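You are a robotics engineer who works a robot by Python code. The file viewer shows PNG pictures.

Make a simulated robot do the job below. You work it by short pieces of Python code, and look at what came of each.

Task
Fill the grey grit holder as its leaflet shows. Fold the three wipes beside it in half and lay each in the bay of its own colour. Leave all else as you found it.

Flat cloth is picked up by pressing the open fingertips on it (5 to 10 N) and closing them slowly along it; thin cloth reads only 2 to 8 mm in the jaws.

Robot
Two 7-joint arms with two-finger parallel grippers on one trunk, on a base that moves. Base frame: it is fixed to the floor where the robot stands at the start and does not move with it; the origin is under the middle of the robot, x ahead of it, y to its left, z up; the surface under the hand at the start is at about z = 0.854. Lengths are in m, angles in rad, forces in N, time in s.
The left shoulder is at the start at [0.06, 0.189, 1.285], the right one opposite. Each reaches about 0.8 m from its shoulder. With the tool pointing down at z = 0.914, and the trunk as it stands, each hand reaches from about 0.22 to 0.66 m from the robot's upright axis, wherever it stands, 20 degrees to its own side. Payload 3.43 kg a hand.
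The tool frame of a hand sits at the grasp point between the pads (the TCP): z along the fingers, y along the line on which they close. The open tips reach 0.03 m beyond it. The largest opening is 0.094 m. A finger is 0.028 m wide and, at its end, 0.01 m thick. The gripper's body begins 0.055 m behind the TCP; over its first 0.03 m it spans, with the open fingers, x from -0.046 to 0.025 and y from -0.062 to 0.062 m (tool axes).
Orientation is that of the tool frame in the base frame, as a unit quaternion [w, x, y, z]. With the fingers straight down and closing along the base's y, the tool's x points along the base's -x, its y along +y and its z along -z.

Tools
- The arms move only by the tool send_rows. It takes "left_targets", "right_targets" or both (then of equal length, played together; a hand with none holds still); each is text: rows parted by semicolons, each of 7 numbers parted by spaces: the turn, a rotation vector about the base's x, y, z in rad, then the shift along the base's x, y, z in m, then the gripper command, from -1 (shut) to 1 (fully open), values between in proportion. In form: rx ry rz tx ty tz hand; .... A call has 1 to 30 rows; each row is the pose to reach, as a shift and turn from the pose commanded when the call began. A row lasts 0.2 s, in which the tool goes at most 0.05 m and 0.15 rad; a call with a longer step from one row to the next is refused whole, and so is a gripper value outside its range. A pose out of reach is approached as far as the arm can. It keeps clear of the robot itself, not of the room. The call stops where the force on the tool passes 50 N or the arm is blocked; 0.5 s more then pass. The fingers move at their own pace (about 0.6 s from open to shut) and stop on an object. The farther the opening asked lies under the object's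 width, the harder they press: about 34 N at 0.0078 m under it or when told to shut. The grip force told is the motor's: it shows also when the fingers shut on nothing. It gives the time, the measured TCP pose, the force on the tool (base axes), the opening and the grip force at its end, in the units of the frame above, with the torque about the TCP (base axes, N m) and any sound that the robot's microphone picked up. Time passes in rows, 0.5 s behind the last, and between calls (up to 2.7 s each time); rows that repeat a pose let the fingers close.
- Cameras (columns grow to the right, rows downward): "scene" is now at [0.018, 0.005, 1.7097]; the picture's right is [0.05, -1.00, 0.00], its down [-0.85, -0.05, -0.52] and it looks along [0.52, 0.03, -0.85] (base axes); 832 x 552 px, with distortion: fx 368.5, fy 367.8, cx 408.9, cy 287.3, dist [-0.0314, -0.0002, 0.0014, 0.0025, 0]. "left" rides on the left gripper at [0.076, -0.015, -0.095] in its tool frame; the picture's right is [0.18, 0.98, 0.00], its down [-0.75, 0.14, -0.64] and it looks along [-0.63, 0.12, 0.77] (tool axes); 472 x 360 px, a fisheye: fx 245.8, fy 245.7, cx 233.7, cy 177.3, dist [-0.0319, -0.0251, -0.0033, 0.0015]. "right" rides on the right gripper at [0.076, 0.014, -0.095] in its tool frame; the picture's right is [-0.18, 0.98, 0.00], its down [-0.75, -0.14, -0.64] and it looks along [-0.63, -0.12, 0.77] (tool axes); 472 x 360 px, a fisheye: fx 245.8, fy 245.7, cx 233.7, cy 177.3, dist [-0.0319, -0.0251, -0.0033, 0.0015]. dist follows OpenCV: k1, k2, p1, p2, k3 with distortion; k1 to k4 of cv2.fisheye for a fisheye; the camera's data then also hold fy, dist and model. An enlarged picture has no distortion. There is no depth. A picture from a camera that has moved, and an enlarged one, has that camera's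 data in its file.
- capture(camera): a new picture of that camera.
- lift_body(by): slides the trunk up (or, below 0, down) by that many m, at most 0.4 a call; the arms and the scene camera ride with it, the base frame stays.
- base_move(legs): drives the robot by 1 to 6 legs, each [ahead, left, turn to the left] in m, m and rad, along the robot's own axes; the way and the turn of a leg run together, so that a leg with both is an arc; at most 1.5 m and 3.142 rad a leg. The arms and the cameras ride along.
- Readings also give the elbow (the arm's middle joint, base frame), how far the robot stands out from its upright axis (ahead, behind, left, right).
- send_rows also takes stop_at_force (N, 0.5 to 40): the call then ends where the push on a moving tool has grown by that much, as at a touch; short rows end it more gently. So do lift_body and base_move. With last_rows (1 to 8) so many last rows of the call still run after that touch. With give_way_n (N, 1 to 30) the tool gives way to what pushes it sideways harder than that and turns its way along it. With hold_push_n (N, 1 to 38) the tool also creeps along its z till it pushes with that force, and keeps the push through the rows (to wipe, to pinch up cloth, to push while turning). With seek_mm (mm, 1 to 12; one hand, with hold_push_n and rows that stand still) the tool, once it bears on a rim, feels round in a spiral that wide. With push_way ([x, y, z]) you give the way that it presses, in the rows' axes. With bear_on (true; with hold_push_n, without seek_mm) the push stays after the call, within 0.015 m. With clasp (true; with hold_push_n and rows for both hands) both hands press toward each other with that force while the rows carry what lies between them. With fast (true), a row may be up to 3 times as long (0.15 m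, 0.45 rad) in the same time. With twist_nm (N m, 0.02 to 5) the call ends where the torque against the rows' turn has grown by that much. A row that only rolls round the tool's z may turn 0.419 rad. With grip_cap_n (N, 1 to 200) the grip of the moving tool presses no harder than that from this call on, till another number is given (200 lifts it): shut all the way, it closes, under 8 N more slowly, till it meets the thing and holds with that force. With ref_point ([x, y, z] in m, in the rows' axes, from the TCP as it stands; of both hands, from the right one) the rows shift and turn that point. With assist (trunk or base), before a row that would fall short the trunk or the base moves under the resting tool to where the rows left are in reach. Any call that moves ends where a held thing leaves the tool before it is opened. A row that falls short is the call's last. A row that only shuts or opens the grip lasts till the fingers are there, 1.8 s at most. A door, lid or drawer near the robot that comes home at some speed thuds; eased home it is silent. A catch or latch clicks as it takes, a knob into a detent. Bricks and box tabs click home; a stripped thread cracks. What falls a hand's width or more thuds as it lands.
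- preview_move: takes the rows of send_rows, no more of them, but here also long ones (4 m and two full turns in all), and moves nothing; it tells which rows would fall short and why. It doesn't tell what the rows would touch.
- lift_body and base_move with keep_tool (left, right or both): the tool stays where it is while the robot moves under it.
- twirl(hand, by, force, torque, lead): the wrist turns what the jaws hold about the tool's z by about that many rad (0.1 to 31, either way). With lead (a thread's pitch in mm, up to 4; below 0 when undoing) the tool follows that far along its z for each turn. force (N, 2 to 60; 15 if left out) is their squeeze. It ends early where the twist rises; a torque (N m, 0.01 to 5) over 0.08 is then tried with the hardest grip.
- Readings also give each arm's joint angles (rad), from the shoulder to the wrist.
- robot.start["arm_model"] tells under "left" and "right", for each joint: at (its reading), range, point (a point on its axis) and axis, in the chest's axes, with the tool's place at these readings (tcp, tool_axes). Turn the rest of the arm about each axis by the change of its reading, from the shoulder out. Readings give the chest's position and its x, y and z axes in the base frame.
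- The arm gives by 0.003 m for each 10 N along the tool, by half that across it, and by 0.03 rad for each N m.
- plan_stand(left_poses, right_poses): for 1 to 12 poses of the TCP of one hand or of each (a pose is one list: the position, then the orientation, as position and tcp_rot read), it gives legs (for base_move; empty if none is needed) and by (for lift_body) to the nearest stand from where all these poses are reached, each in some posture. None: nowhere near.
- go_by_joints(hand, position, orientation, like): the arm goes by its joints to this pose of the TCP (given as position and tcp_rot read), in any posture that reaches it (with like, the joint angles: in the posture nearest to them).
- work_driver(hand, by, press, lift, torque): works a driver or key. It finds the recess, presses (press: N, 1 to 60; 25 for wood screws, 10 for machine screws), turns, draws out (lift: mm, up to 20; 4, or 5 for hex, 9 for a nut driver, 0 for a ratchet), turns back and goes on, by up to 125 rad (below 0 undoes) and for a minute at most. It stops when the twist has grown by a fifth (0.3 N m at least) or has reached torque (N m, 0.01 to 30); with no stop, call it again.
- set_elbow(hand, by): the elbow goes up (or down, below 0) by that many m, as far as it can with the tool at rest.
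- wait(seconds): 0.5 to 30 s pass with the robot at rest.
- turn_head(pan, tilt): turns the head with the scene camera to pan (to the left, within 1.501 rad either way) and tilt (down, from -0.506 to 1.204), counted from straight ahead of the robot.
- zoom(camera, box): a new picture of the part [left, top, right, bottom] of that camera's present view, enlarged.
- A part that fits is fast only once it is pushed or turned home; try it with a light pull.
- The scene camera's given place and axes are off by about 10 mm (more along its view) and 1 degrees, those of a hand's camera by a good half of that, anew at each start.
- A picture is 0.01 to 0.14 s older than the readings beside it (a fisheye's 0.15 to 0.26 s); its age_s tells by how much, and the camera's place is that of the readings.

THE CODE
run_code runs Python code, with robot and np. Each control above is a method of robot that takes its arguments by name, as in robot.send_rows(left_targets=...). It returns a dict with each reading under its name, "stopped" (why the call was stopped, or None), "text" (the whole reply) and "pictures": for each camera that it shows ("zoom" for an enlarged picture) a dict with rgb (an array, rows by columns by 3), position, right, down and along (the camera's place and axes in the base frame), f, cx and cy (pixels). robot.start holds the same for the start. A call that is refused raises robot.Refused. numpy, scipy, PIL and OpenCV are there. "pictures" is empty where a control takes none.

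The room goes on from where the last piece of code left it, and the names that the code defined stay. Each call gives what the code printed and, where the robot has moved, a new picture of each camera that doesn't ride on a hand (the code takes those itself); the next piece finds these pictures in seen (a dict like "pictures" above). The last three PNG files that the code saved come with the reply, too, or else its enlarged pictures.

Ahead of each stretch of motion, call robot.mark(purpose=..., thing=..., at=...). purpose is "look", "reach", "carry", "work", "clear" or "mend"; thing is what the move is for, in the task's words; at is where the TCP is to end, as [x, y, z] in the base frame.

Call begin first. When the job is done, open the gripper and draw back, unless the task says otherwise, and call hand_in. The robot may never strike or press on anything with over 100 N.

Request:
begin()

```text
The code runs in /workdir/runs/start0.
clock: 0.0
left_position: [0.3514, 0.4022, 1.0658]
left_tcp_rot: [0.003, 0.0, 1.0, 0.002]
left_wrist_force: [0.0, 0.0, 0.0]
left_moment: [0.0, 0.0, 0.0]
left_gripper_width: 0.0939
left_gripper_force: 0.0
left_joint angles: [0.634, 0.134, 1.0, 1.421, 0.002, 0.578, -0.635]
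left_elbow: [0.2051, 0.295, 1.4781]
right_position: [0.3455, -0.2213, 1.0788]
right_tcp_rot: [-0.003, -0.001, 1.0, 0.0]
right_wrist_force: [0.0, 0.0, 0.0]
right_moment: [0.0, 0.0, 0.0]
right_gripper_width: 0.0939
right_gripper_force: 0.2
right_joint angles: [0.115, 0.316, 0.387, 2.157, 0.0, 0.286, -0.117]
right_elbow: [0.237, -0.2089, 1.5349]
trunk travel left (down, up): [-0.857, 0.133]
robot x, y, heading: [0.0008, -0.004, -0.003]
stands out: [0.4, 0.23, 0.46, 0.28]
chest position: [0.0017, 0.0008, 1.2845]
chest axes: [[1.0, 0.0, -0.0012], [0.0, 1.0, -0.0005], [0.0012, 0.0005, 1.0]]
head pan, tilt: [0.054, 1.023]
at 0 s; pictures: scene
```

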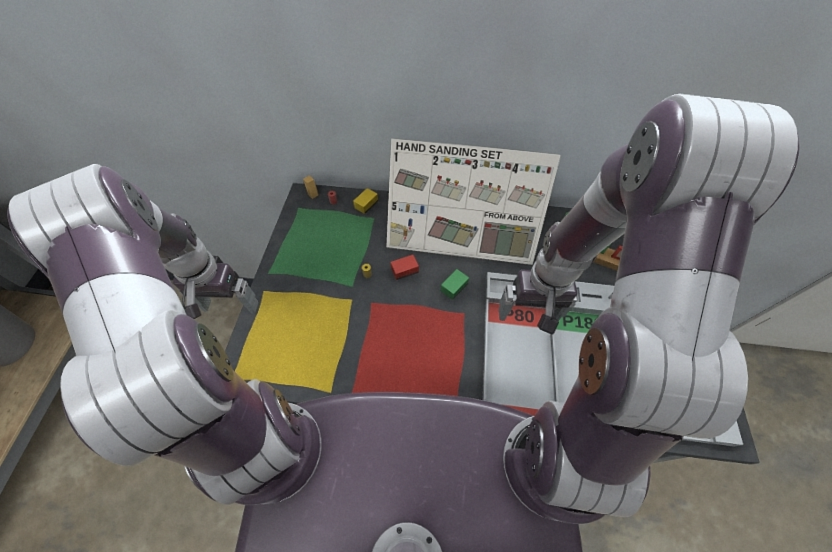

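```python
from PIL import Image
import cv2
def sv(p,name,scale=1):
    im=Image.fromarray(np.asarray(p['rgb']).astype(np.uint8))
    if scale!=1: im=im.resize((int(im.width*scale),int(im.height*scale)),Image.LANCZOS)
    im.save(name)
z=robot.zoom(camera='scene',box=[380,130,570,275])
print(z['text'])
p=z['pictures']['zoom']; print({k:v for k,v in p.items() if k!='rgb'},p['rgb'].shape)
sv(p,'leaf.png')
l=robot.capture(camera='left'); r=robot.capture(camera='right')
sv(l['pictures']['left'],'l.png',2); sv(r['pictures']['right'],'r.png',2)
print(robot.start.keys())
print({k:v for k,v in l['pictures']['left'].items() if k!='rgb'})
```

```text
3.74 times; it has an f, cx and cy of its own
{'position': array([0.018 , 0.005 , 1.7097]), 'right': array([ 5.410e-02, -9.985e-01,  4.000e-04]), 'down': array([-0.8534, -0.0465, -0.5192]), 'along': array([ 0.5185,  0.0277, -0.8546]), 'f': 1377.1, 'cx': 166.9, 'cy': 596.3, 'age_s': 0.042} (550, 832, 3)
dict_keys(['stopped', 'text', 'clock', 'left_position', 'left_tcp_rot', 'left_wrist_force', 'left_moment', 'left_gripper_width', 'left_gripper_force', 'left_joint angles', 'left_elbow', 'right_position', 'right_tcp_rot', 'right_wrist_force', 'right_moment', 'right_gripper_width', 'right_gripper_force', 'right_joint angles', 'right_elbow', 'trunk travel left (down, up)', 'robot x, y, heading', 'stands out', 'chest position', 'chest axes', 'head pan, tilt', 'pictures', 'arm_model'])
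{'position': array([0.2754, 0.3886, 1.1607]), 'right': array([-0.1859,  0.9826,  0.0032]), 'down': array([0.7496, 0.1398, 0.6471]), 'along': array([ 0.6353,  0.1227, -0.7624]), 'f': 245.8, 'cx': 233.7, 'cy': 177.3, 'fy': 245.7, 'dist': array([-0.0319, -0.0251, -0.0033,  0.0015]), 'model': 'fisheye', 'age_s': 0.163}
at 0 s; pictures: leaf.png, l.png, r.png
```

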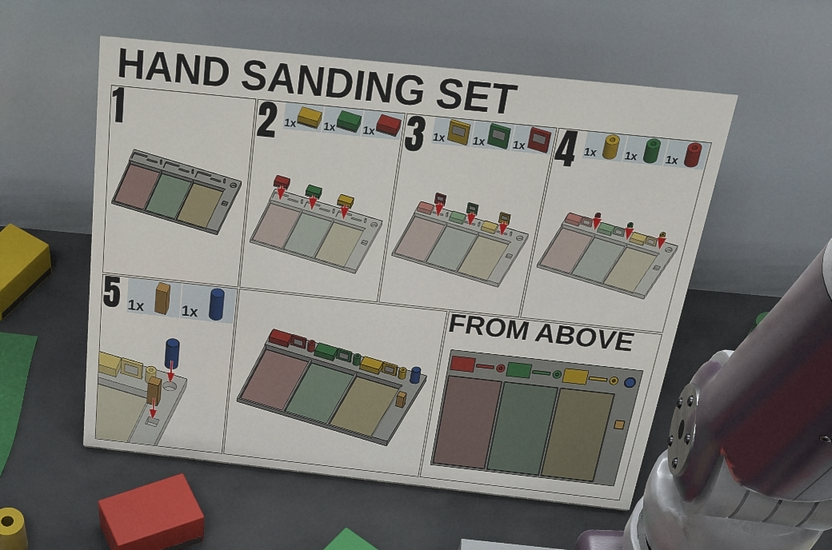

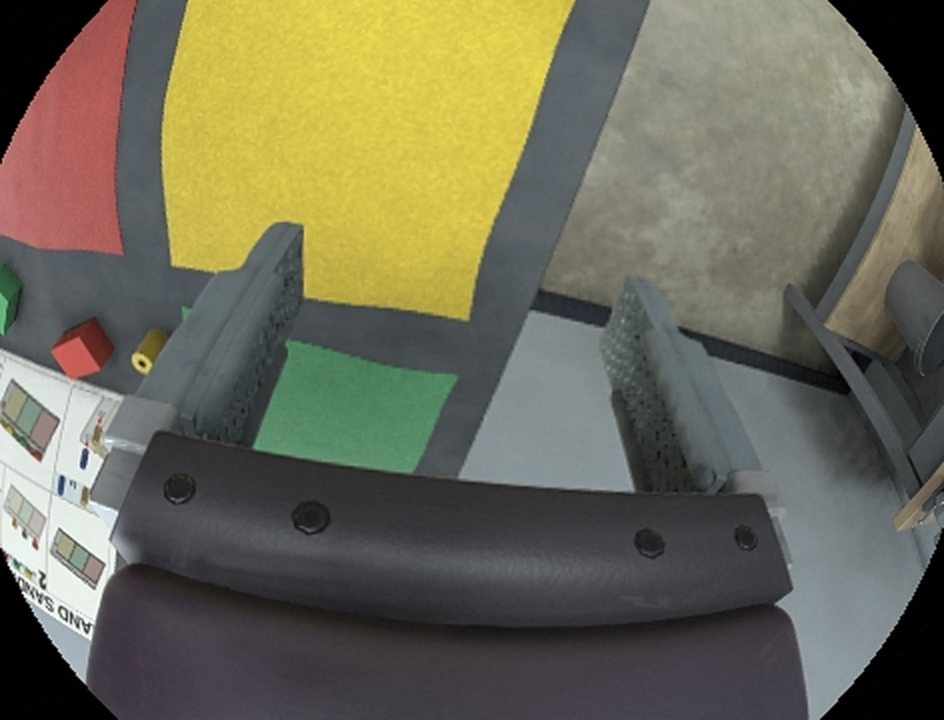

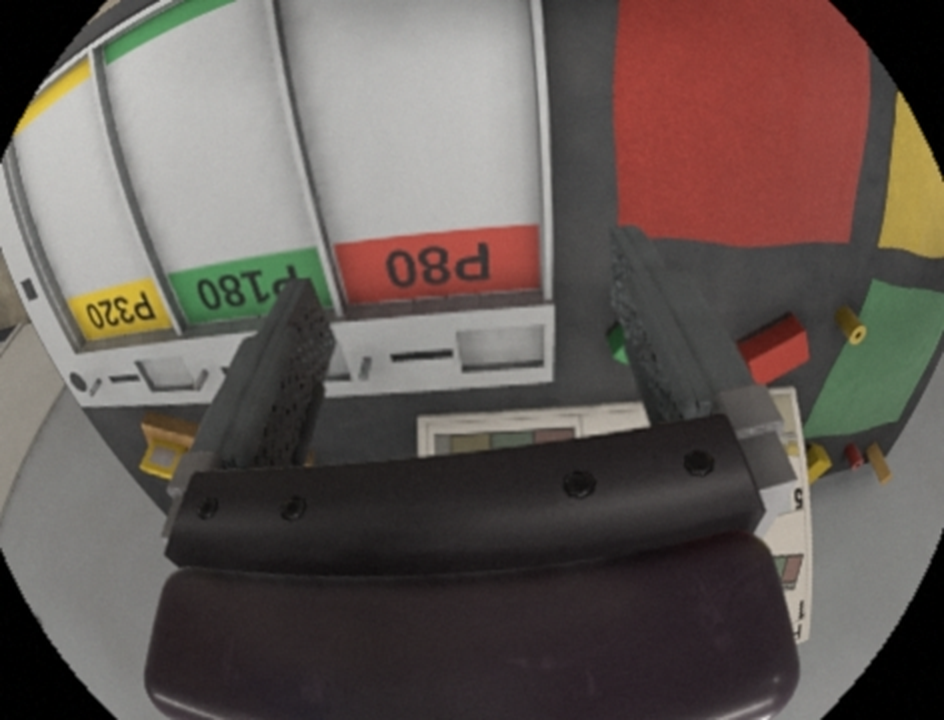

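```python
def zm(box,name,cam='scene',scale=1):
    z=robot.zoom(camera=cam,box=box); p=z['pictures']['zoom']; sv(p,name,scale); return p
a=zm([425,150,520,213],'a.png',scale=1.5)
b=zm([470,155,565,218],'b.png',scale=1.5)
c=zm([470,205,555,265],'c.png',scale=1.5)
```

```text
at 0 s; pictures: a.png, b.png, c.png
```

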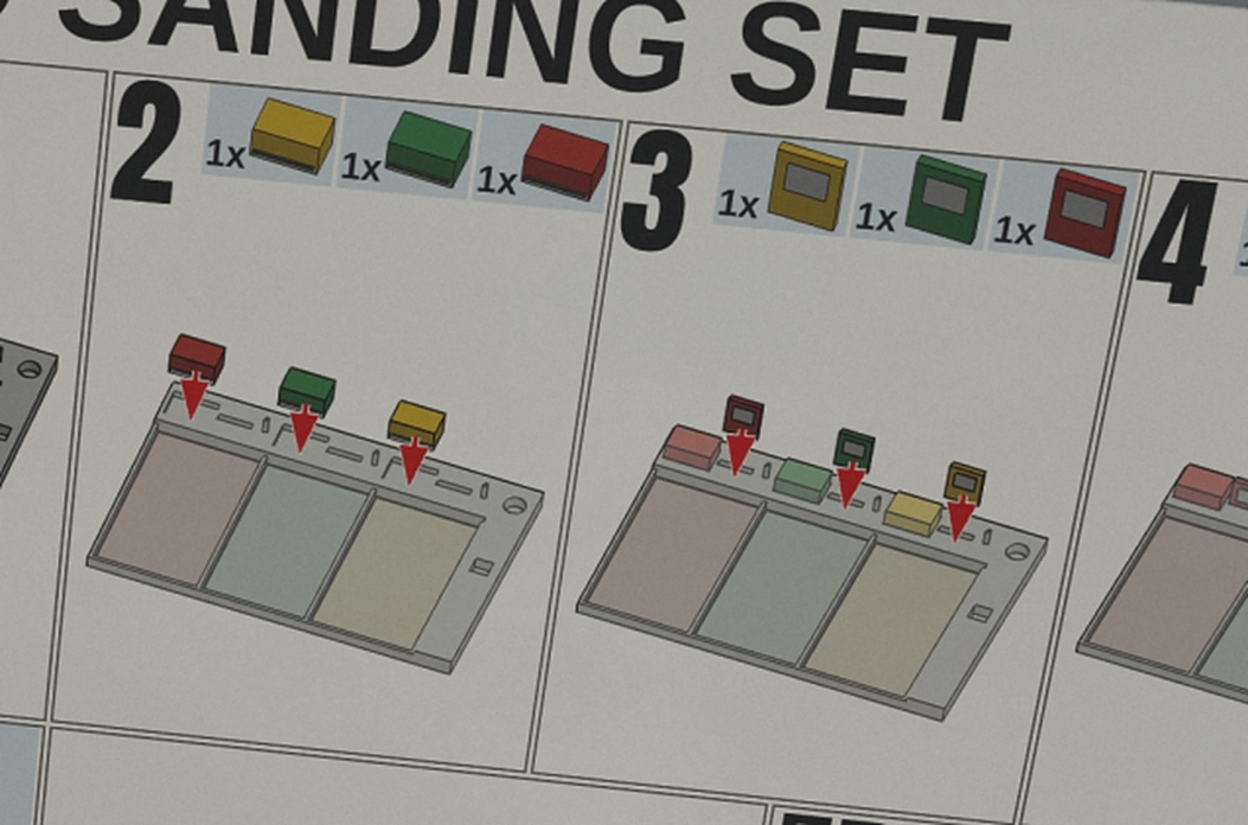

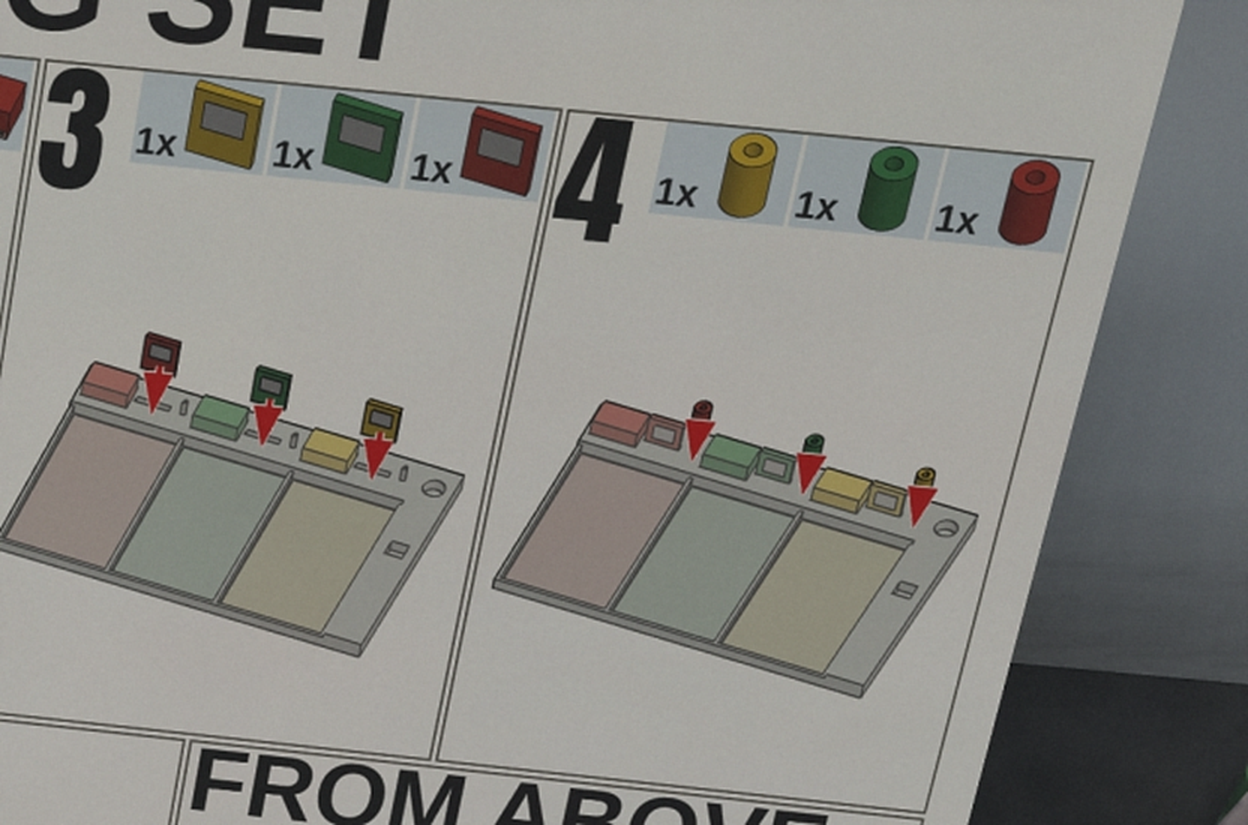

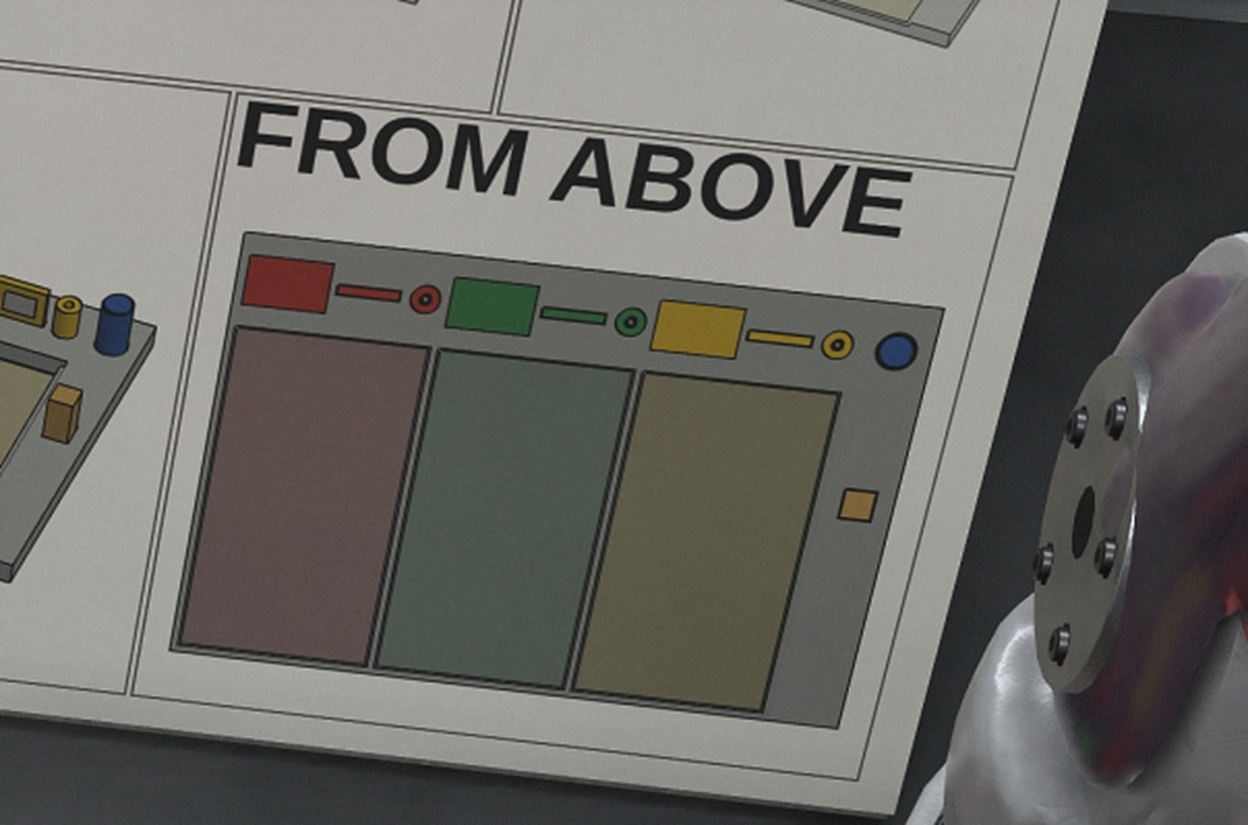

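```python
a=zm([385,195,485,261],'a.png',scale=1.5)
b=zm([285,165,395,238],'b.png',scale=1.5)
c=zm([350,240,480,320],'c.png',scale=1.5)
```

```text
at 0 s; pictures: a.png, b.png, c.png
```

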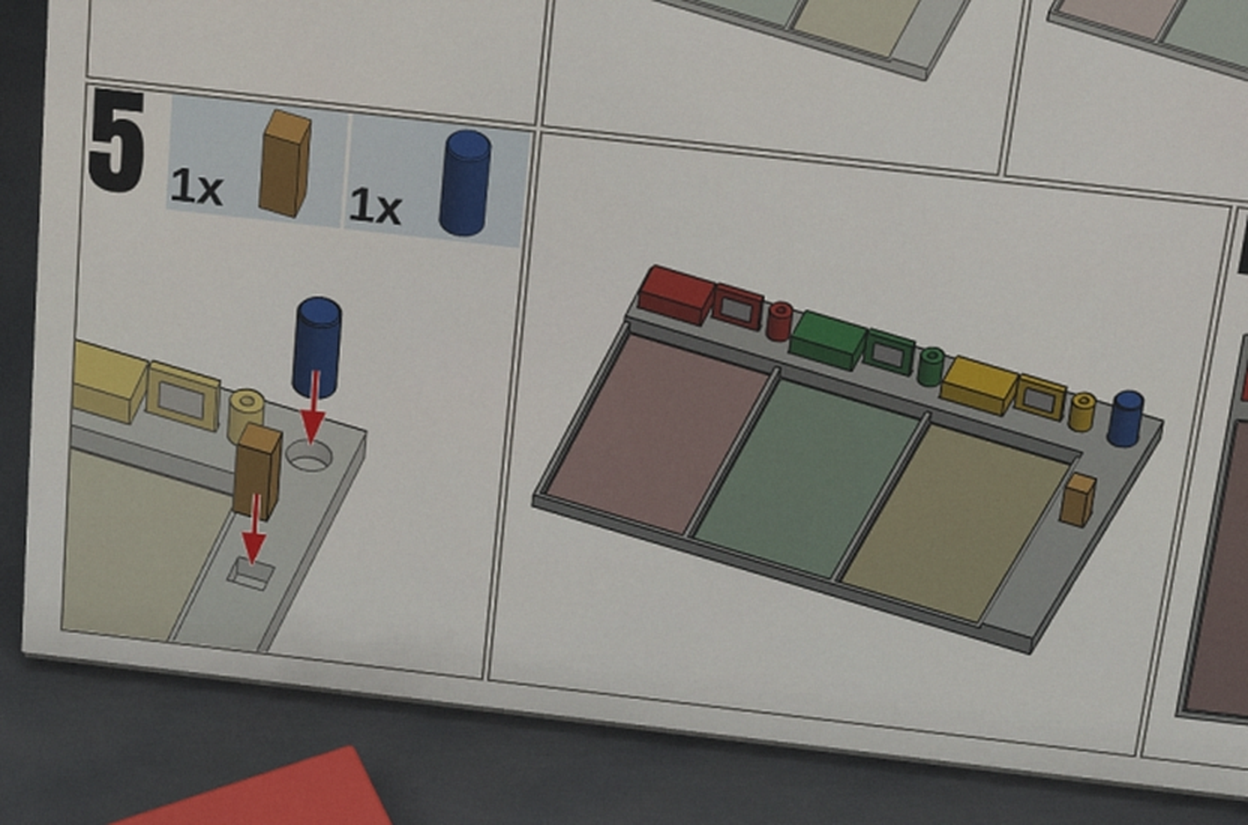

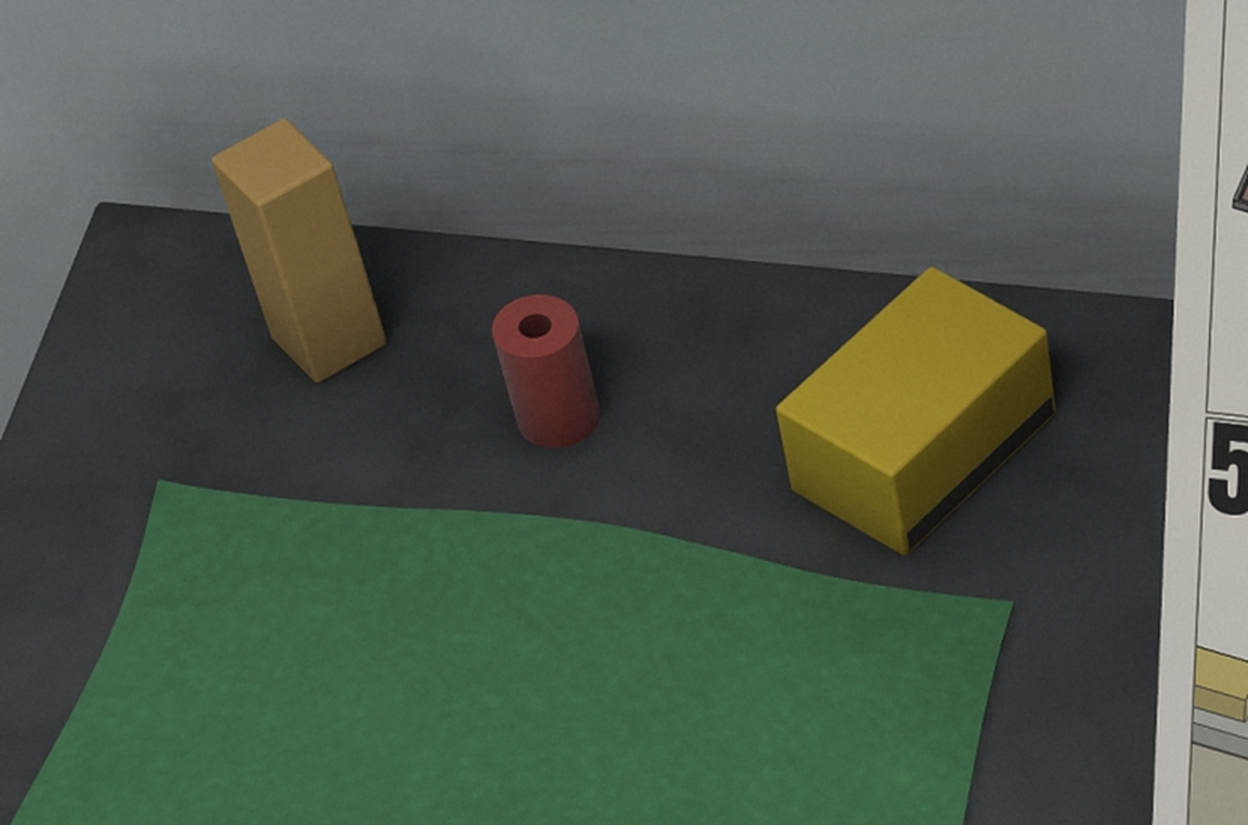

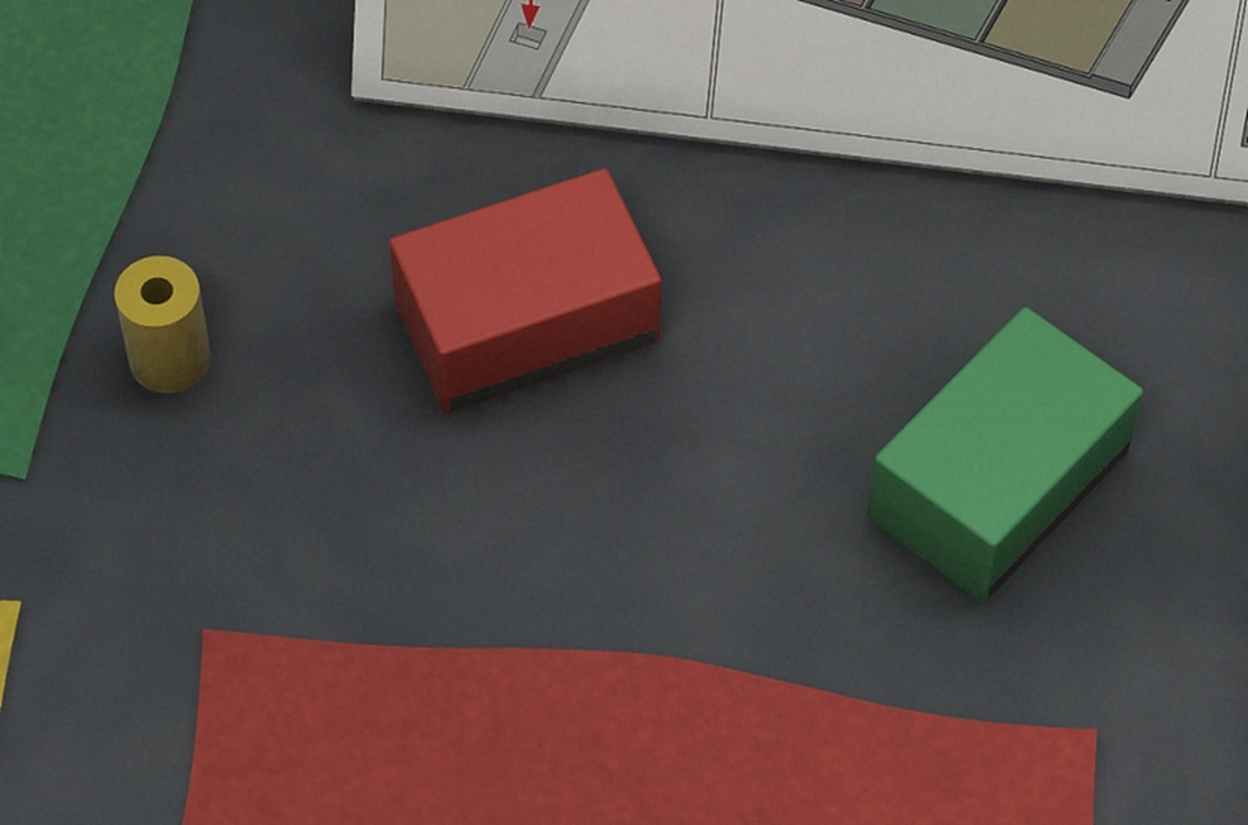

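```python
from scipy.spatial.transform import Rotation as Rot
np.set_printoptions(precision=4,suppress=True,linewidth=160)
def ray(p,u,v):
    f=p['f']; fy=p.get('fy',f)
    x=(u-p['cx'])/f; y=(v-p['cy'])/fy
    d=p.get('dist',None)
    if d is not None:
        K=np.eye(3); pts=np.array([[[x,y]]],float)
        if p.get('model','')=='fisheye':
            q=cv2.fisheye.undistortPoints(pts,K,np.array(d,float).reshape(4,1))
        else:
            q=cv2.undistortPoints(pts,K,np.array(d,float))
        x,y=q[0,0]
    r=np.array(p['along'])+x*np.array(p['right'])+y*np.array(p['down'])
    return r/np.linalg.norm(r)
def hit(p,u,v,z):
    r=ray(p,u,v); o=np.array(p['position']); t=(z-o[2])/r[2]; return o+t*r
def proj(p,P):
    P=np.atleast_2d(np.array(P,float))-np.array(p['position'])
    c=np.stack([P@p['right'],P@p['down'],P@p['along']],1)
    f=p['f']; fy=p.get('fy',f); d=p.get('dist',None)
    if d is not None and p.get('model','')=='fisheye':
        r=np.hypot(c[:,0],c[:,1]); th=np.arctan2(r,c[:,2])
        td=th*(1+d[0]*th**2+d[1]*th**4+d[2]*th**6+d[3]*th**8)
        s=td/np.maximum(r,1e-9); x=c[:,0]*s; y=c[:,1]*s
    else:
        x=c[:,0]/c[:,2]; y=c[:,1]/c[:,2]
        if d is not None:
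            r2=x*x+y*y; k=1+d[0]*r2+d[1]*r2**2+d[4]*r2**3
            x,y=x*k+2*d[2]*x*y+d[3]*(r2+2*x*x), y*k+d[2]*(r2+2*y*y)+2*d[3]*x*y
    return np.stack([x*f+p['cx'],y*fy+p['cy']],1)
S0=robot.start['pictures']['scene']; print({k:v for k,v in S0.items() if k!='rgb'})
ZT=0.854
for n,(u,v) in dict(tabBL=(293,183),tabFR=(759,463),tabFL=(229,365),hold_bl=(487,272),hold_fr=(742,445),
   green1=(299,208),green2=(374,218),green3=(353,284),green4=(269,273),y1=(264,291),y2=(352,299),y3=(331,392),y4=(235,371),r1=(370,303),r2=(464,311),r3=(458,396),r4=(352,393),leafL=(387,247),leafR=(533,266)).items():
    print(n,hit(S0,u,v,ZT))
for n,(u,v) in dict(stick=(329,355),rtube=(557,420),yb1=(793,489),yb2=(906,555),yb3=(1055,416)).items(): print(n,hit(b,u/1.5,v/1.5,ZT))
for n,(u,v) in dict(ytube=(170,360),rb1=(447,411),rb2=(660,341),gb1=(868,516),gb2=(986,601),gb3=(1130,452)).items(): print(n,hit(c,u/1.5,v/1.5,ZT))
R0=r['pictures']['right']; L0=l['pictures']['left']
for n,(u,v) in dict(h1=(553,381),h2=(85,406),pk1=(500,347),slot=(421,356),pin=(363,374),pk3=(165,374),hole=(78,382),sq=(28,289),rack=(170,440)).items(): print(n,hit(R0,u/2,v/2,ZT+0.02))
print(robot.start['arm_model'])
a1=zm([570,225,650,290],'a.png')
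a2=zm([0,150,160,270],'b.png','right')
a3=zm([140,130,300,250],'c.png','right')
```

```text
{'position': array([0.018 , 0.005 , 1.7097]), 'right': array([ 0.0541, -0.9985,  0.0004]), 'down': array([-0.8534, -0.0465, -0.5192]), 'along': array([ 0.5185,  0.0277, -0.8546]), 'f': 368.5, 'cx': 408.9, 'cy': 287.3, 'fy': 367.8, 'dist': array([-0.0314, -0.0002,  0.0014,  0.0025,  0.    ]), 'model': 'radial', 'age_s': 0.042}
tabBL [0.9214 0.4389 0.854 ]
tabFR [ 0.1352 -0.7445  0.854 ]
tabFL [0.2926 0.4582 0.854 ]
hold_bl [ 0.599 -0.182  0.854]
hold_fr [ 0.1712 -0.7208  0.854 ]
green1 [0.811  0.3947 0.854 ]
green2 [0.781  0.1536 0.854 ]
green3 [0.5395 0.1861 0.854 ]
green4 [0.563  0.4271 0.854 ]
y1 [0.5042 0.4259 0.854 ]
y2 [0.4924 0.1825 0.854 ]
y3 [0.2425 0.1984 0.854 ]
y4 [0.2787 0.439  0.854 ]
r1 [0.4829 0.1331 0.854 ]
r2 [ 0.4725 -0.115   0.854 ]
r3 [ 0.2498 -0.0961  0.854 ]
r4 [0.2431 0.1492 0.854 ]
leafL [0.6712 0.104  0.854 ]
leafR [ 0.6268 -0.313   0.854 ]
stick [0.8639 0.3591 0.854 ]
rtube [0.8421 0.2893 0.854 ]
yb1 [0.8194 0.2186 0.854 ]
yb2 [0.7965 0.1839 0.854 ]
yb3 [0.8514 0.1476 0.854 ]
ytube [0.5726 0.1496 0.854 ]
rb1 [0.5595 0.0682 0.854 ]
rb2 [0.5869 0.0081 0.854 ]
gb1 [ 0.5309 -0.0528  0.854 ]
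gb2 [ 0.5052 -0.0859  0.854 ]
gb3 [ 0.5562 -0.1272  0.854 ]
h1 [ 0.5556 -0.1866  0.874 ]
h2 [ 0.5102 -0.7186  0.874 ]
pk1 [ 0.5114 -0.2255  0.874 ]
slot [ 0.5091 -0.2886  0.874 ]
pin [ 0.5193 -0.3413  0.874 ]
pk3 [ 0.4855 -0.544   0.874 ]
hole [ 0.4739 -0.6975  0.874 ]
sq [ 0.3429 -0.69    0.874 ]
rack [ 0.5768 -0.6052  0.874 ]
{'left': {'at': [0.63373, 0.13369, 1.00042, 1.42087, 0.00175, 0.57823, -0.63443], 'range': [[-2.25147, 2.25147], [-0.31416, 2.70526], [-0.45379, 1.65806], [0.03491, 2.56563], [-2.86234, 2.86234], [-2.00713, 0.95993], [-3.00197, 3.00197]], 'point': [[0.0585, 0.1883, -0.0994], [0.0584, 0.1882, 0.0006], [0.0753, 0.2007, 0.1579], [0.203, 0.2945, 0.1938], [0.2649, 0.34, 0.141], [0.3472, 0.4004, -0.012], [0.3477, 0.4007, -0.082]], 'axis': [[-0.0012, -0.0005, 1.0], [-0.5921, 0.8058, -0.0003], [-0.5921, 0.8058, -0.0003], [-0.5921, 0.8058, -0.0003], [-0.4469, -0.3281, 0.8322], [-0.5933, 0.805, -0.0013], [-0.0084, -0.0046, 1.0]], 'slides': [False, False, False, False, False, False, False], 'tcp': [0.3489, 0.4013, -0.217], 'tool_axes': [[-1.0, -0.0006, -0.0084], [-0.0007, 1.0, 0.0046], [0.0084, 0.0046, -1.0]]}, 'right': {'at': [0.11502, 0.31538, 0.38729, 2.1567, -0.00035, 0.28711, -0.11659], 'range': [[-2.25147, 2.25147], [-0.31416, 2.70526], [-0.45379, 1.65806], [0.03491, 2.56563], [-2.86234, 2.86234], [-2.00713, 0.95993], [-3.00197, 3.00197]], 'point': [[0.0585, -0.1894, -0.0996], [0.0584, -0.1894, 0.0004], [0.1072, -0.1952, 0.1514], [0.2352, -0.21, 0.2503], [0.2924, -0.2166, 0.1769], [0.3435, -0.2224, 0.0003], [0.3432, -0.2223, -0.0697]], 'axis': [[0.0012, 0.0005, -1.0], [0.1148, 0.9934, 0.0006], [0.1148, 0.9934, 0.0006], [0.1148, 0.9934, 0.0006], [0.2778, -0.0315, -0.9601], [0.1144, 0.9934, 0.0005], [-0.0036, 0.0009, -1.0]], 'slides': [False, False, False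, False, False, False, False], 'tcp': [0.3427, -0.2222, -0.2047], 'tool_axes': [[-1.0, -0.002, 0.0036], [-0.002, 1.0, 0.0009], [-0.0036, 0.0009, -1.0]]}}
at 0 s; pictures: a.png, b.png, c.png
```

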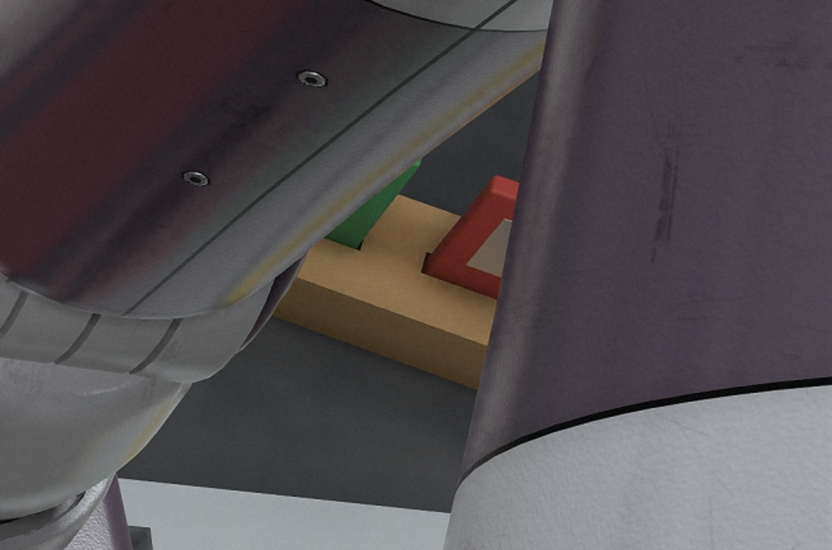

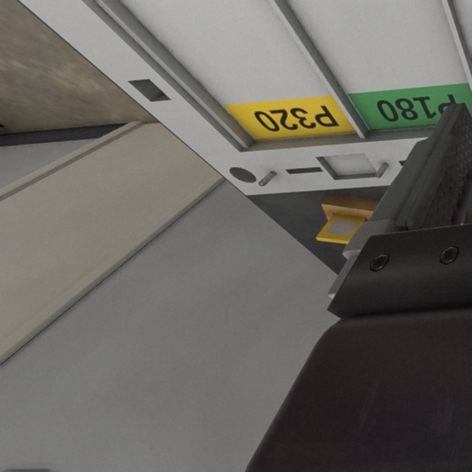

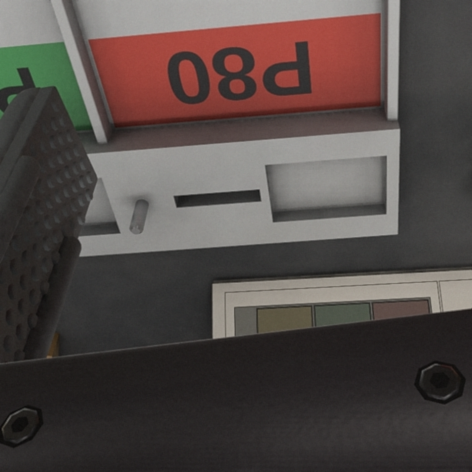

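```python
def Rtool(yaw=0.0,tilt=0.0,roll=0.0):
    # tool down, yaw about base z, tilt: fingers lean forward (about the closing axis)
    R0_=np.array([[-1,0,0],[0,1,0],[0,0,-1.]])
    return Rot.from_euler('z',yaw).as_matrix()@Rot.from_euler('y',-tilt).as_matrix()@Rot.from_euler('x',roll).as_matrix()@R0_
def quat(R):
    q=Rot.from_matrix(R).as_quat(); return [float(q[3]),float(q[0]),float(q[1]),float(q[2])]
def Rq(q): return Rot.from_quat([q[1],q[2],q[3],q[0]]).as_matrix()
def pose(p,R): return [float(x) for x in p]+quat(R)
for name,P,yaw,tilt in [('yblock',[0.835,0.183,0.89],-0.6,0),('yblock t',[0.835,0.183,0.89],-0.6,0.5),('stick',[0.864,0.359,0.9],0,0),('stick t',[0.864,0.359,0.9],0,0.6),('gwipe',[0.79,0.3,0.884],0,0)]:
    for h in ('left','right'):
        try:
            r_=robot.plan_stand(**{h+'_poses':[pose(P,Rtool(yaw,tilt))]})
            print(name,h,r_['text'])
        except Exception as e: print(name,h,'ERR',e)
print(hit(S0,410,395,1.35),hit(S0,410,395,1.4))
for u,v in [(0,490),(75,345),(50,290),(735,330),(832,350)]: print(hit(S0,u,v,0),hit(S0,u,v,0.8))
```

```text
yblock left legs: [[0.225, 0.0, 0.0], [0.0, 0.0, -0.262]]
by: -0.2
yblock right legs: [[0.675, 0.675, 0.0]]
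by: 0.0
yblock t left legs: [[0.225, 0.0, 0.0]]
by: -0.2
yblock t right legs: [[0.45, 0.75, 0.0]]
by: 0.0
stick left legs: [[0.225, 0.15, 0.0], [0.0, 0.0, -0.262]]
by: -0.1
stick right legs: [[0.45, 0.75, 0.0]]
by: 0.0
stick t left legs: [[0.225, 0.075, 0.0]]
by: -0.2
stick t right legs: [[0.375, 0.75, 0.0]]
by: 0.0
gwipe left legs: [[0.225, 0.075, 0.0], [0.0, 0.0, -0.262]]
by: -0.1
gwipe right legs: [[0.45, 0.75, 0.0]]
by: 0.0
[0.1139 0.009  1.35  ] [0.1006 0.0085 1.4   ]
[-0.0463  1.7523  0.    ] [-0.0162  0.9347  0.8   ]
[0.6198 1.7504 0.    ] [0.3382 0.9337 0.8   ]
[0.9312 2.078  0.    ] [0.5039 1.108  0.8   ]
[ 0.8906 -1.6361  0.    ] [ 0.4823 -0.8682  0.8   ]
[ 0.8018 -2.1119  0.    ] [ 0.435  -1.1214  0.8   ]
at 0 s; pictures: scene
```

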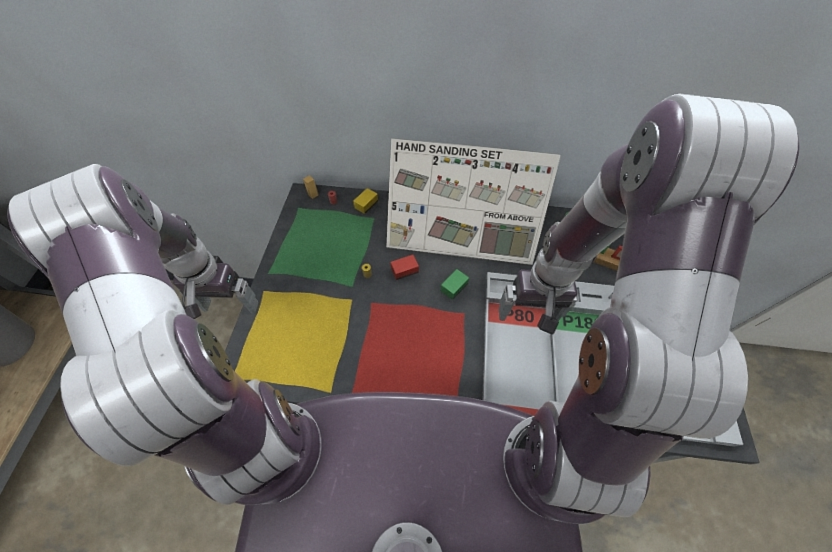

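```python
for h,P in [('left',[0.80,0.0,0.9]),('left',[0.88,0.15,0.9]),('left',[0.92,0.15,0.9]),('left',[0.96,0.15,0.9]),('right',[0.80,-0.5,0.9]),('right',[0.85,-0.5,0.9]),('right',[0.90,-0.5,0.9]),('right',[0.75,-0.4,0.9]),('left',[0.49,-0.545,0.9]),('left',[0.34,-0.69,0.92]),('right',[0.47,-0.70,0.92]),('right',[0.59,0.045,0.89]),('right',[0.54,-0.09,0.89]),('right',[0.79,0.2,0.884])]:
    try:
        r_=robot.plan_stand(**{h+'_poses':[pose(P,Rtool(0,0))]})
        print(h,P,r_['legs'],r_['by'])
    except Exception as e: print(h,P,'ERR',e)
print(r_.keys())
r_=robot.preview_move(right_targets='0 0 0 0.2 0.13 -0.12 1'); print(r_['text']); print(r_.keys())
r_=robot.preview_move(right_targets='0 0 0 0.245 0.266 -0.19 1'); print(r_['text'])
r_=robot.preview_move(left_targets='0 0 0 0.48 -0.22 -0.17 1'); print(r_['text'])
```

```text
left [0.8, 0.0, 0.9] [[0.225, 0.0, 0.0], [0.0, 0.0, -0.262]] -0.2
left [0.88, 0.15, 0.9] [[0.225, 0.0, 0.0], [0.0, 0.0, -0.262]] -0.1
left [0.92, 0.15, 0.9] None None
left [0.96, 0.15, 0.9] None None
right [0.8, -0.5, 0.9] [[0.225, -0.15, 0.0]] -0.1
right [0.85, -0.5, 0.9] None None
right [0.9, -0.5, 0.9] None None
right [0.75, -0.4, 0.9] [[0.225, -0.15, 0.0]] -0.1
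left [0.49, -0.545, 0.9] [[0.15, -0.45, 0.0]] 0.0
left [0.34, -0.69, 0.92] [[0.0, -0.45, 0.0], [0.0, 0.0, -0.524]] 0.0
right [0.47, -0.7, 0.92] [[0.15, -0.15, 0.0]] 0.0
right [0.59, 0.045, 0.89] [[0.15, 0.075, 0.0]] 0.0
right [0.54, -0.09, 0.89] [[0.075, 0.0, 0.0]] 0.0
right [0.79, 0.2, 0.884] [[0.525, 0.75, 0.0]] 0.0
dict_keys(['stopped', 'text', 'legs', 'by', 'pictures'])
every row is in reach
dict_keys(['stopped', 'text', 'every row is in reach', 'pictures'])
right hand would fall short: row 1 (row 1: joint 6 at its end (1 is at the shoulder); short by 0.026 m and 0.0 rad; no clear posture reaches the last pose from here; it does with the base 0.1 m ahead and 0.0 to the left; it does with the tool turned by [0.367, -0.367, 0.0] rad about the base axes; with assist the robot looks for a place from which the rows are in reach)
left hand would fall short: row 1 (row 1: joint 6 at its end (1 is at the shoulder); short by 0.245 m and 0.0 rad; no clear posture reaches the last pose from here; it does with the base 0.3 m ahead and 0.0 to the left; with assist the robot looks for a place from which the rows are in reach)
at 0 s; pictures: scene
```

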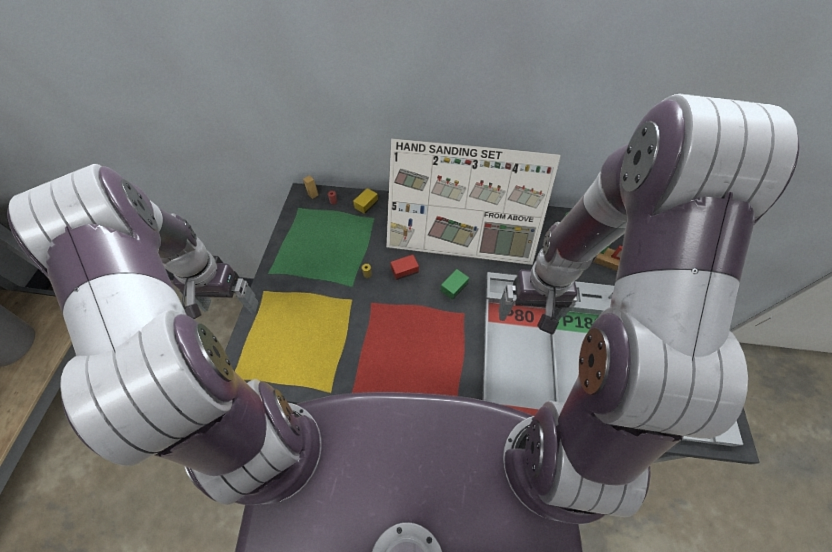

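```python
import pickle, copy
ST=dict(robot.start); LOG=[]; PICS=[]
GCMD={'left':1.0,'right':1.0}
def upd(r,show=True):
    global ST
    for k,v in r.items():
        if k not in('pictures',): ST[k]=v
    LOG.append({k:v for k,v in r.items() if k!='pictures'})
    if show: brief(r)
    return r
def brief(r):
    s='t=%.1f stopped=%s'%(r.get('clock',-1),r.get('stopped'))
    for h in('left','right'):
        if h+'_position' in r:
            R=Rq(r[h+'_tcp_rot']); yaw=np.degrees(np.arctan2(-R[0,1],R[1,1]))
            s+='\n %s p=%s yaw=%.1f z=%s F=%s M=%s w=%.4f gf=%.1f'%(h,np.array(r[h+'_position']),yaw,R[:,2].round(3),np.array(r[h+'_wrist_force']),np.array(r[h+'_moment']),r[h+'_gripper_width'],r[h+'_gripper_force'])
    known=set(robot.start.keys())
    for k,v in r.items():
        if k not in known: s+='\n  %s: %s'%(k,v)
    print(s)
def tcp(h): return np.array(ST[h+'_position'],float),Rq(ST[h+'_tcp_rot'])
def G(w): return float(np.clip(w/0.094*2-1,-1,1))
def base_to(x,y,th,**kw):
    bx,by,bt=ST['robot x, y, heading']
    d=np.array([x-bx,y-by]); c_,s_=np.cos(bt),np.sin(bt)
    d=np.array([c_*d[0]+s_*d[1],-s_*d[0]+c_*d[1]]); t=th-bt
    if abs(t)>1e-4:
        V=np.array([[np.sin(t)/t,-(1-np.cos(t))/t],[(1-np.cos(t))/t,np.sin(t)/t]]); d=np.linalg.solve(V,d)
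    r=robot.base_move(legs=[[float(d[0]),float(d[1]),float(t)]],**kw); upd(r); print('base',r['robot x, y, heading'],'chest',r['chest position']); return r
def snap(cam,box=None,name=None,scale=1):
    if box is None: p=robot.capture(camera=cam)['pictures'][cam]
    else: p=robot.zoom(camera=cam,box=[int(round(x)) for x in box])['pictures']['zoom']
    p=dict(p); p['cam']=cam; p['id']=len(PICS); p['st']={k:copy.deepcopy(v) for k,v in ST.items() if k not in('pictures','arm_model','text')}
    PICS.append(p)
    if name: sv(p,name,scale)
    return p
# keep pictures from the first viewpoint
V0={'full':snap('scene'),'far':b,'near':c}
V0['tab']=snap('scene',[220,170,480,400])
V0['R']=snap('right'); V0['Rz']=a3; V0['L']=snap('left')
# leaflet lean
BL=hit(S0,387,247,ZT); BR=hit(S0,533,266,ZT)
for (u,v),B in(((391,139),BL),((560,155),BR)):
    r_=ray(S0,u,v); ts=np.linspace(0.7,1.4,701); P=S0['position']+ts[:,None]*r_
    e=np.abs(np.linalg.norm(P-B,axis=1)-0.297); i=np.argsort(e)[:4]; print(P[i])
robot.mark(purpose='reach',thing='sanding blocks',at=[0.50,-0.30,1.08])
r=base_to(0.215,0.0,-0.262)
print(r['text'])
```

```text
[[0.8753 0.1003 1.0698]
 [0.821  0.0942 1.1103]
 [0.8218 0.0943 1.1097]
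 [0.8745 0.1002 1.0704]]
[[ 0.8053 -0.3351  1.0935]
 [ 0.8045 -0.3348  1.0941]
 [ 0.806  -0.3355  1.093 ]
 [ 0.8038 -0.3345  1.0947]]
t=2.1 stopped=None
 left p=[0.6552 0.3026 1.0653] yaw=-14.9 z=[ 0.004  0.003 -1.   ] F=[ 0.4  0.2 -0.1] M=[-0.02  0.05  0.  ] w=0.0939 gf=0.1
 right p=[ 0.4895 -0.2986  1.0782] yaw=-14.8 z=[-0.008  0.003 -1.   ] F=[ 0.  -0.3  0.3] M=[ 0.04 -0.01  0.  ] w=0.0939 gf=0.1
base [0.2103, 0.0089, -0.256] chest [0.2139, 0.0045, 1.2844]
clock: 2.1
left_position: [0.6552, 0.3026, 1.0653]
left_tcp_rot: [0.002, 0.13, 0.992, 0.002]
left_wrist_force: [0.4, 0.2, -0.1]
left_moment: [-0.02, 0.05, 0.0]
left_gripper_width: 0.0939
left_gripper_force: 0.1
left_joint angles: [0.632, 0.136, 1.0, 1.419, 0.0, 0.581, -0.634]
left_elbow: [0.485, 0.2369, 1.4779]
right_position: [0.4895, -0.2986, 1.0782]
right_tcp_rot: [-0.004, 0.129, 0.992, 0.001]
right_wrist_force: [0.0, -0.3, 0.3]
right_moment: [0.04, -0.01, 0.0]
right_gripper_width: 0.0939
right_gripper_force: 0.1
right_joint angles: [0.113, 0.318, 0.386, 2.154, -0.003, 0.29, -0.113]
right_elbow: [0.386, -0.2589, 1.534]
trunk travel left (down, up): [-0.857, 0.133]
robot x, y, heading: [0.2103, 0.0089, -0.256]
stands out: [0.41, 0.26, 0.46, 0.28]
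chest position: [0.2139, 0.0045, 1.2844]
chest axes: [[0.9664, -0.2571, -0.0027], [0.257, 0.9664, -0.0006], [0.0028, -0.0001, 1.0]]
head pan, tilt: [0.054, 1.023]
at 2 s; pictures: scene, 044_zoom.png
```

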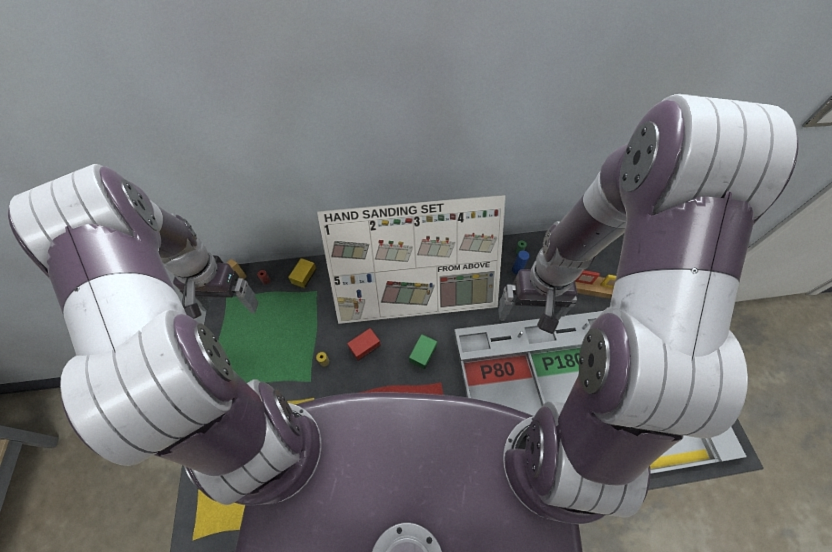

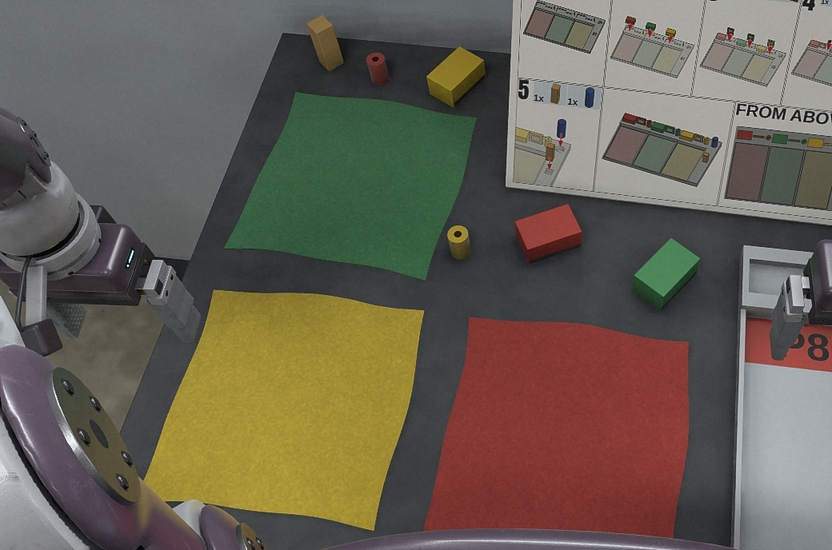

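```python
V1={'full':snap('scene')}
V1['near']=snap('scene',[305,310,445,402],'a.png',1.5)
V1['rail']=snap('scene',[445,290,605,396],'b.png',1.5)
V1['rack']=snap('scene',[495,225,635,318],'c.png',1.5)
V1['far']=snap('scene',[215,235,325,308])
V1['R']=snap('right'); V1['L']=snap('left')
```

```text
at 2 s; pictures: a.png, b.png, c.png
```

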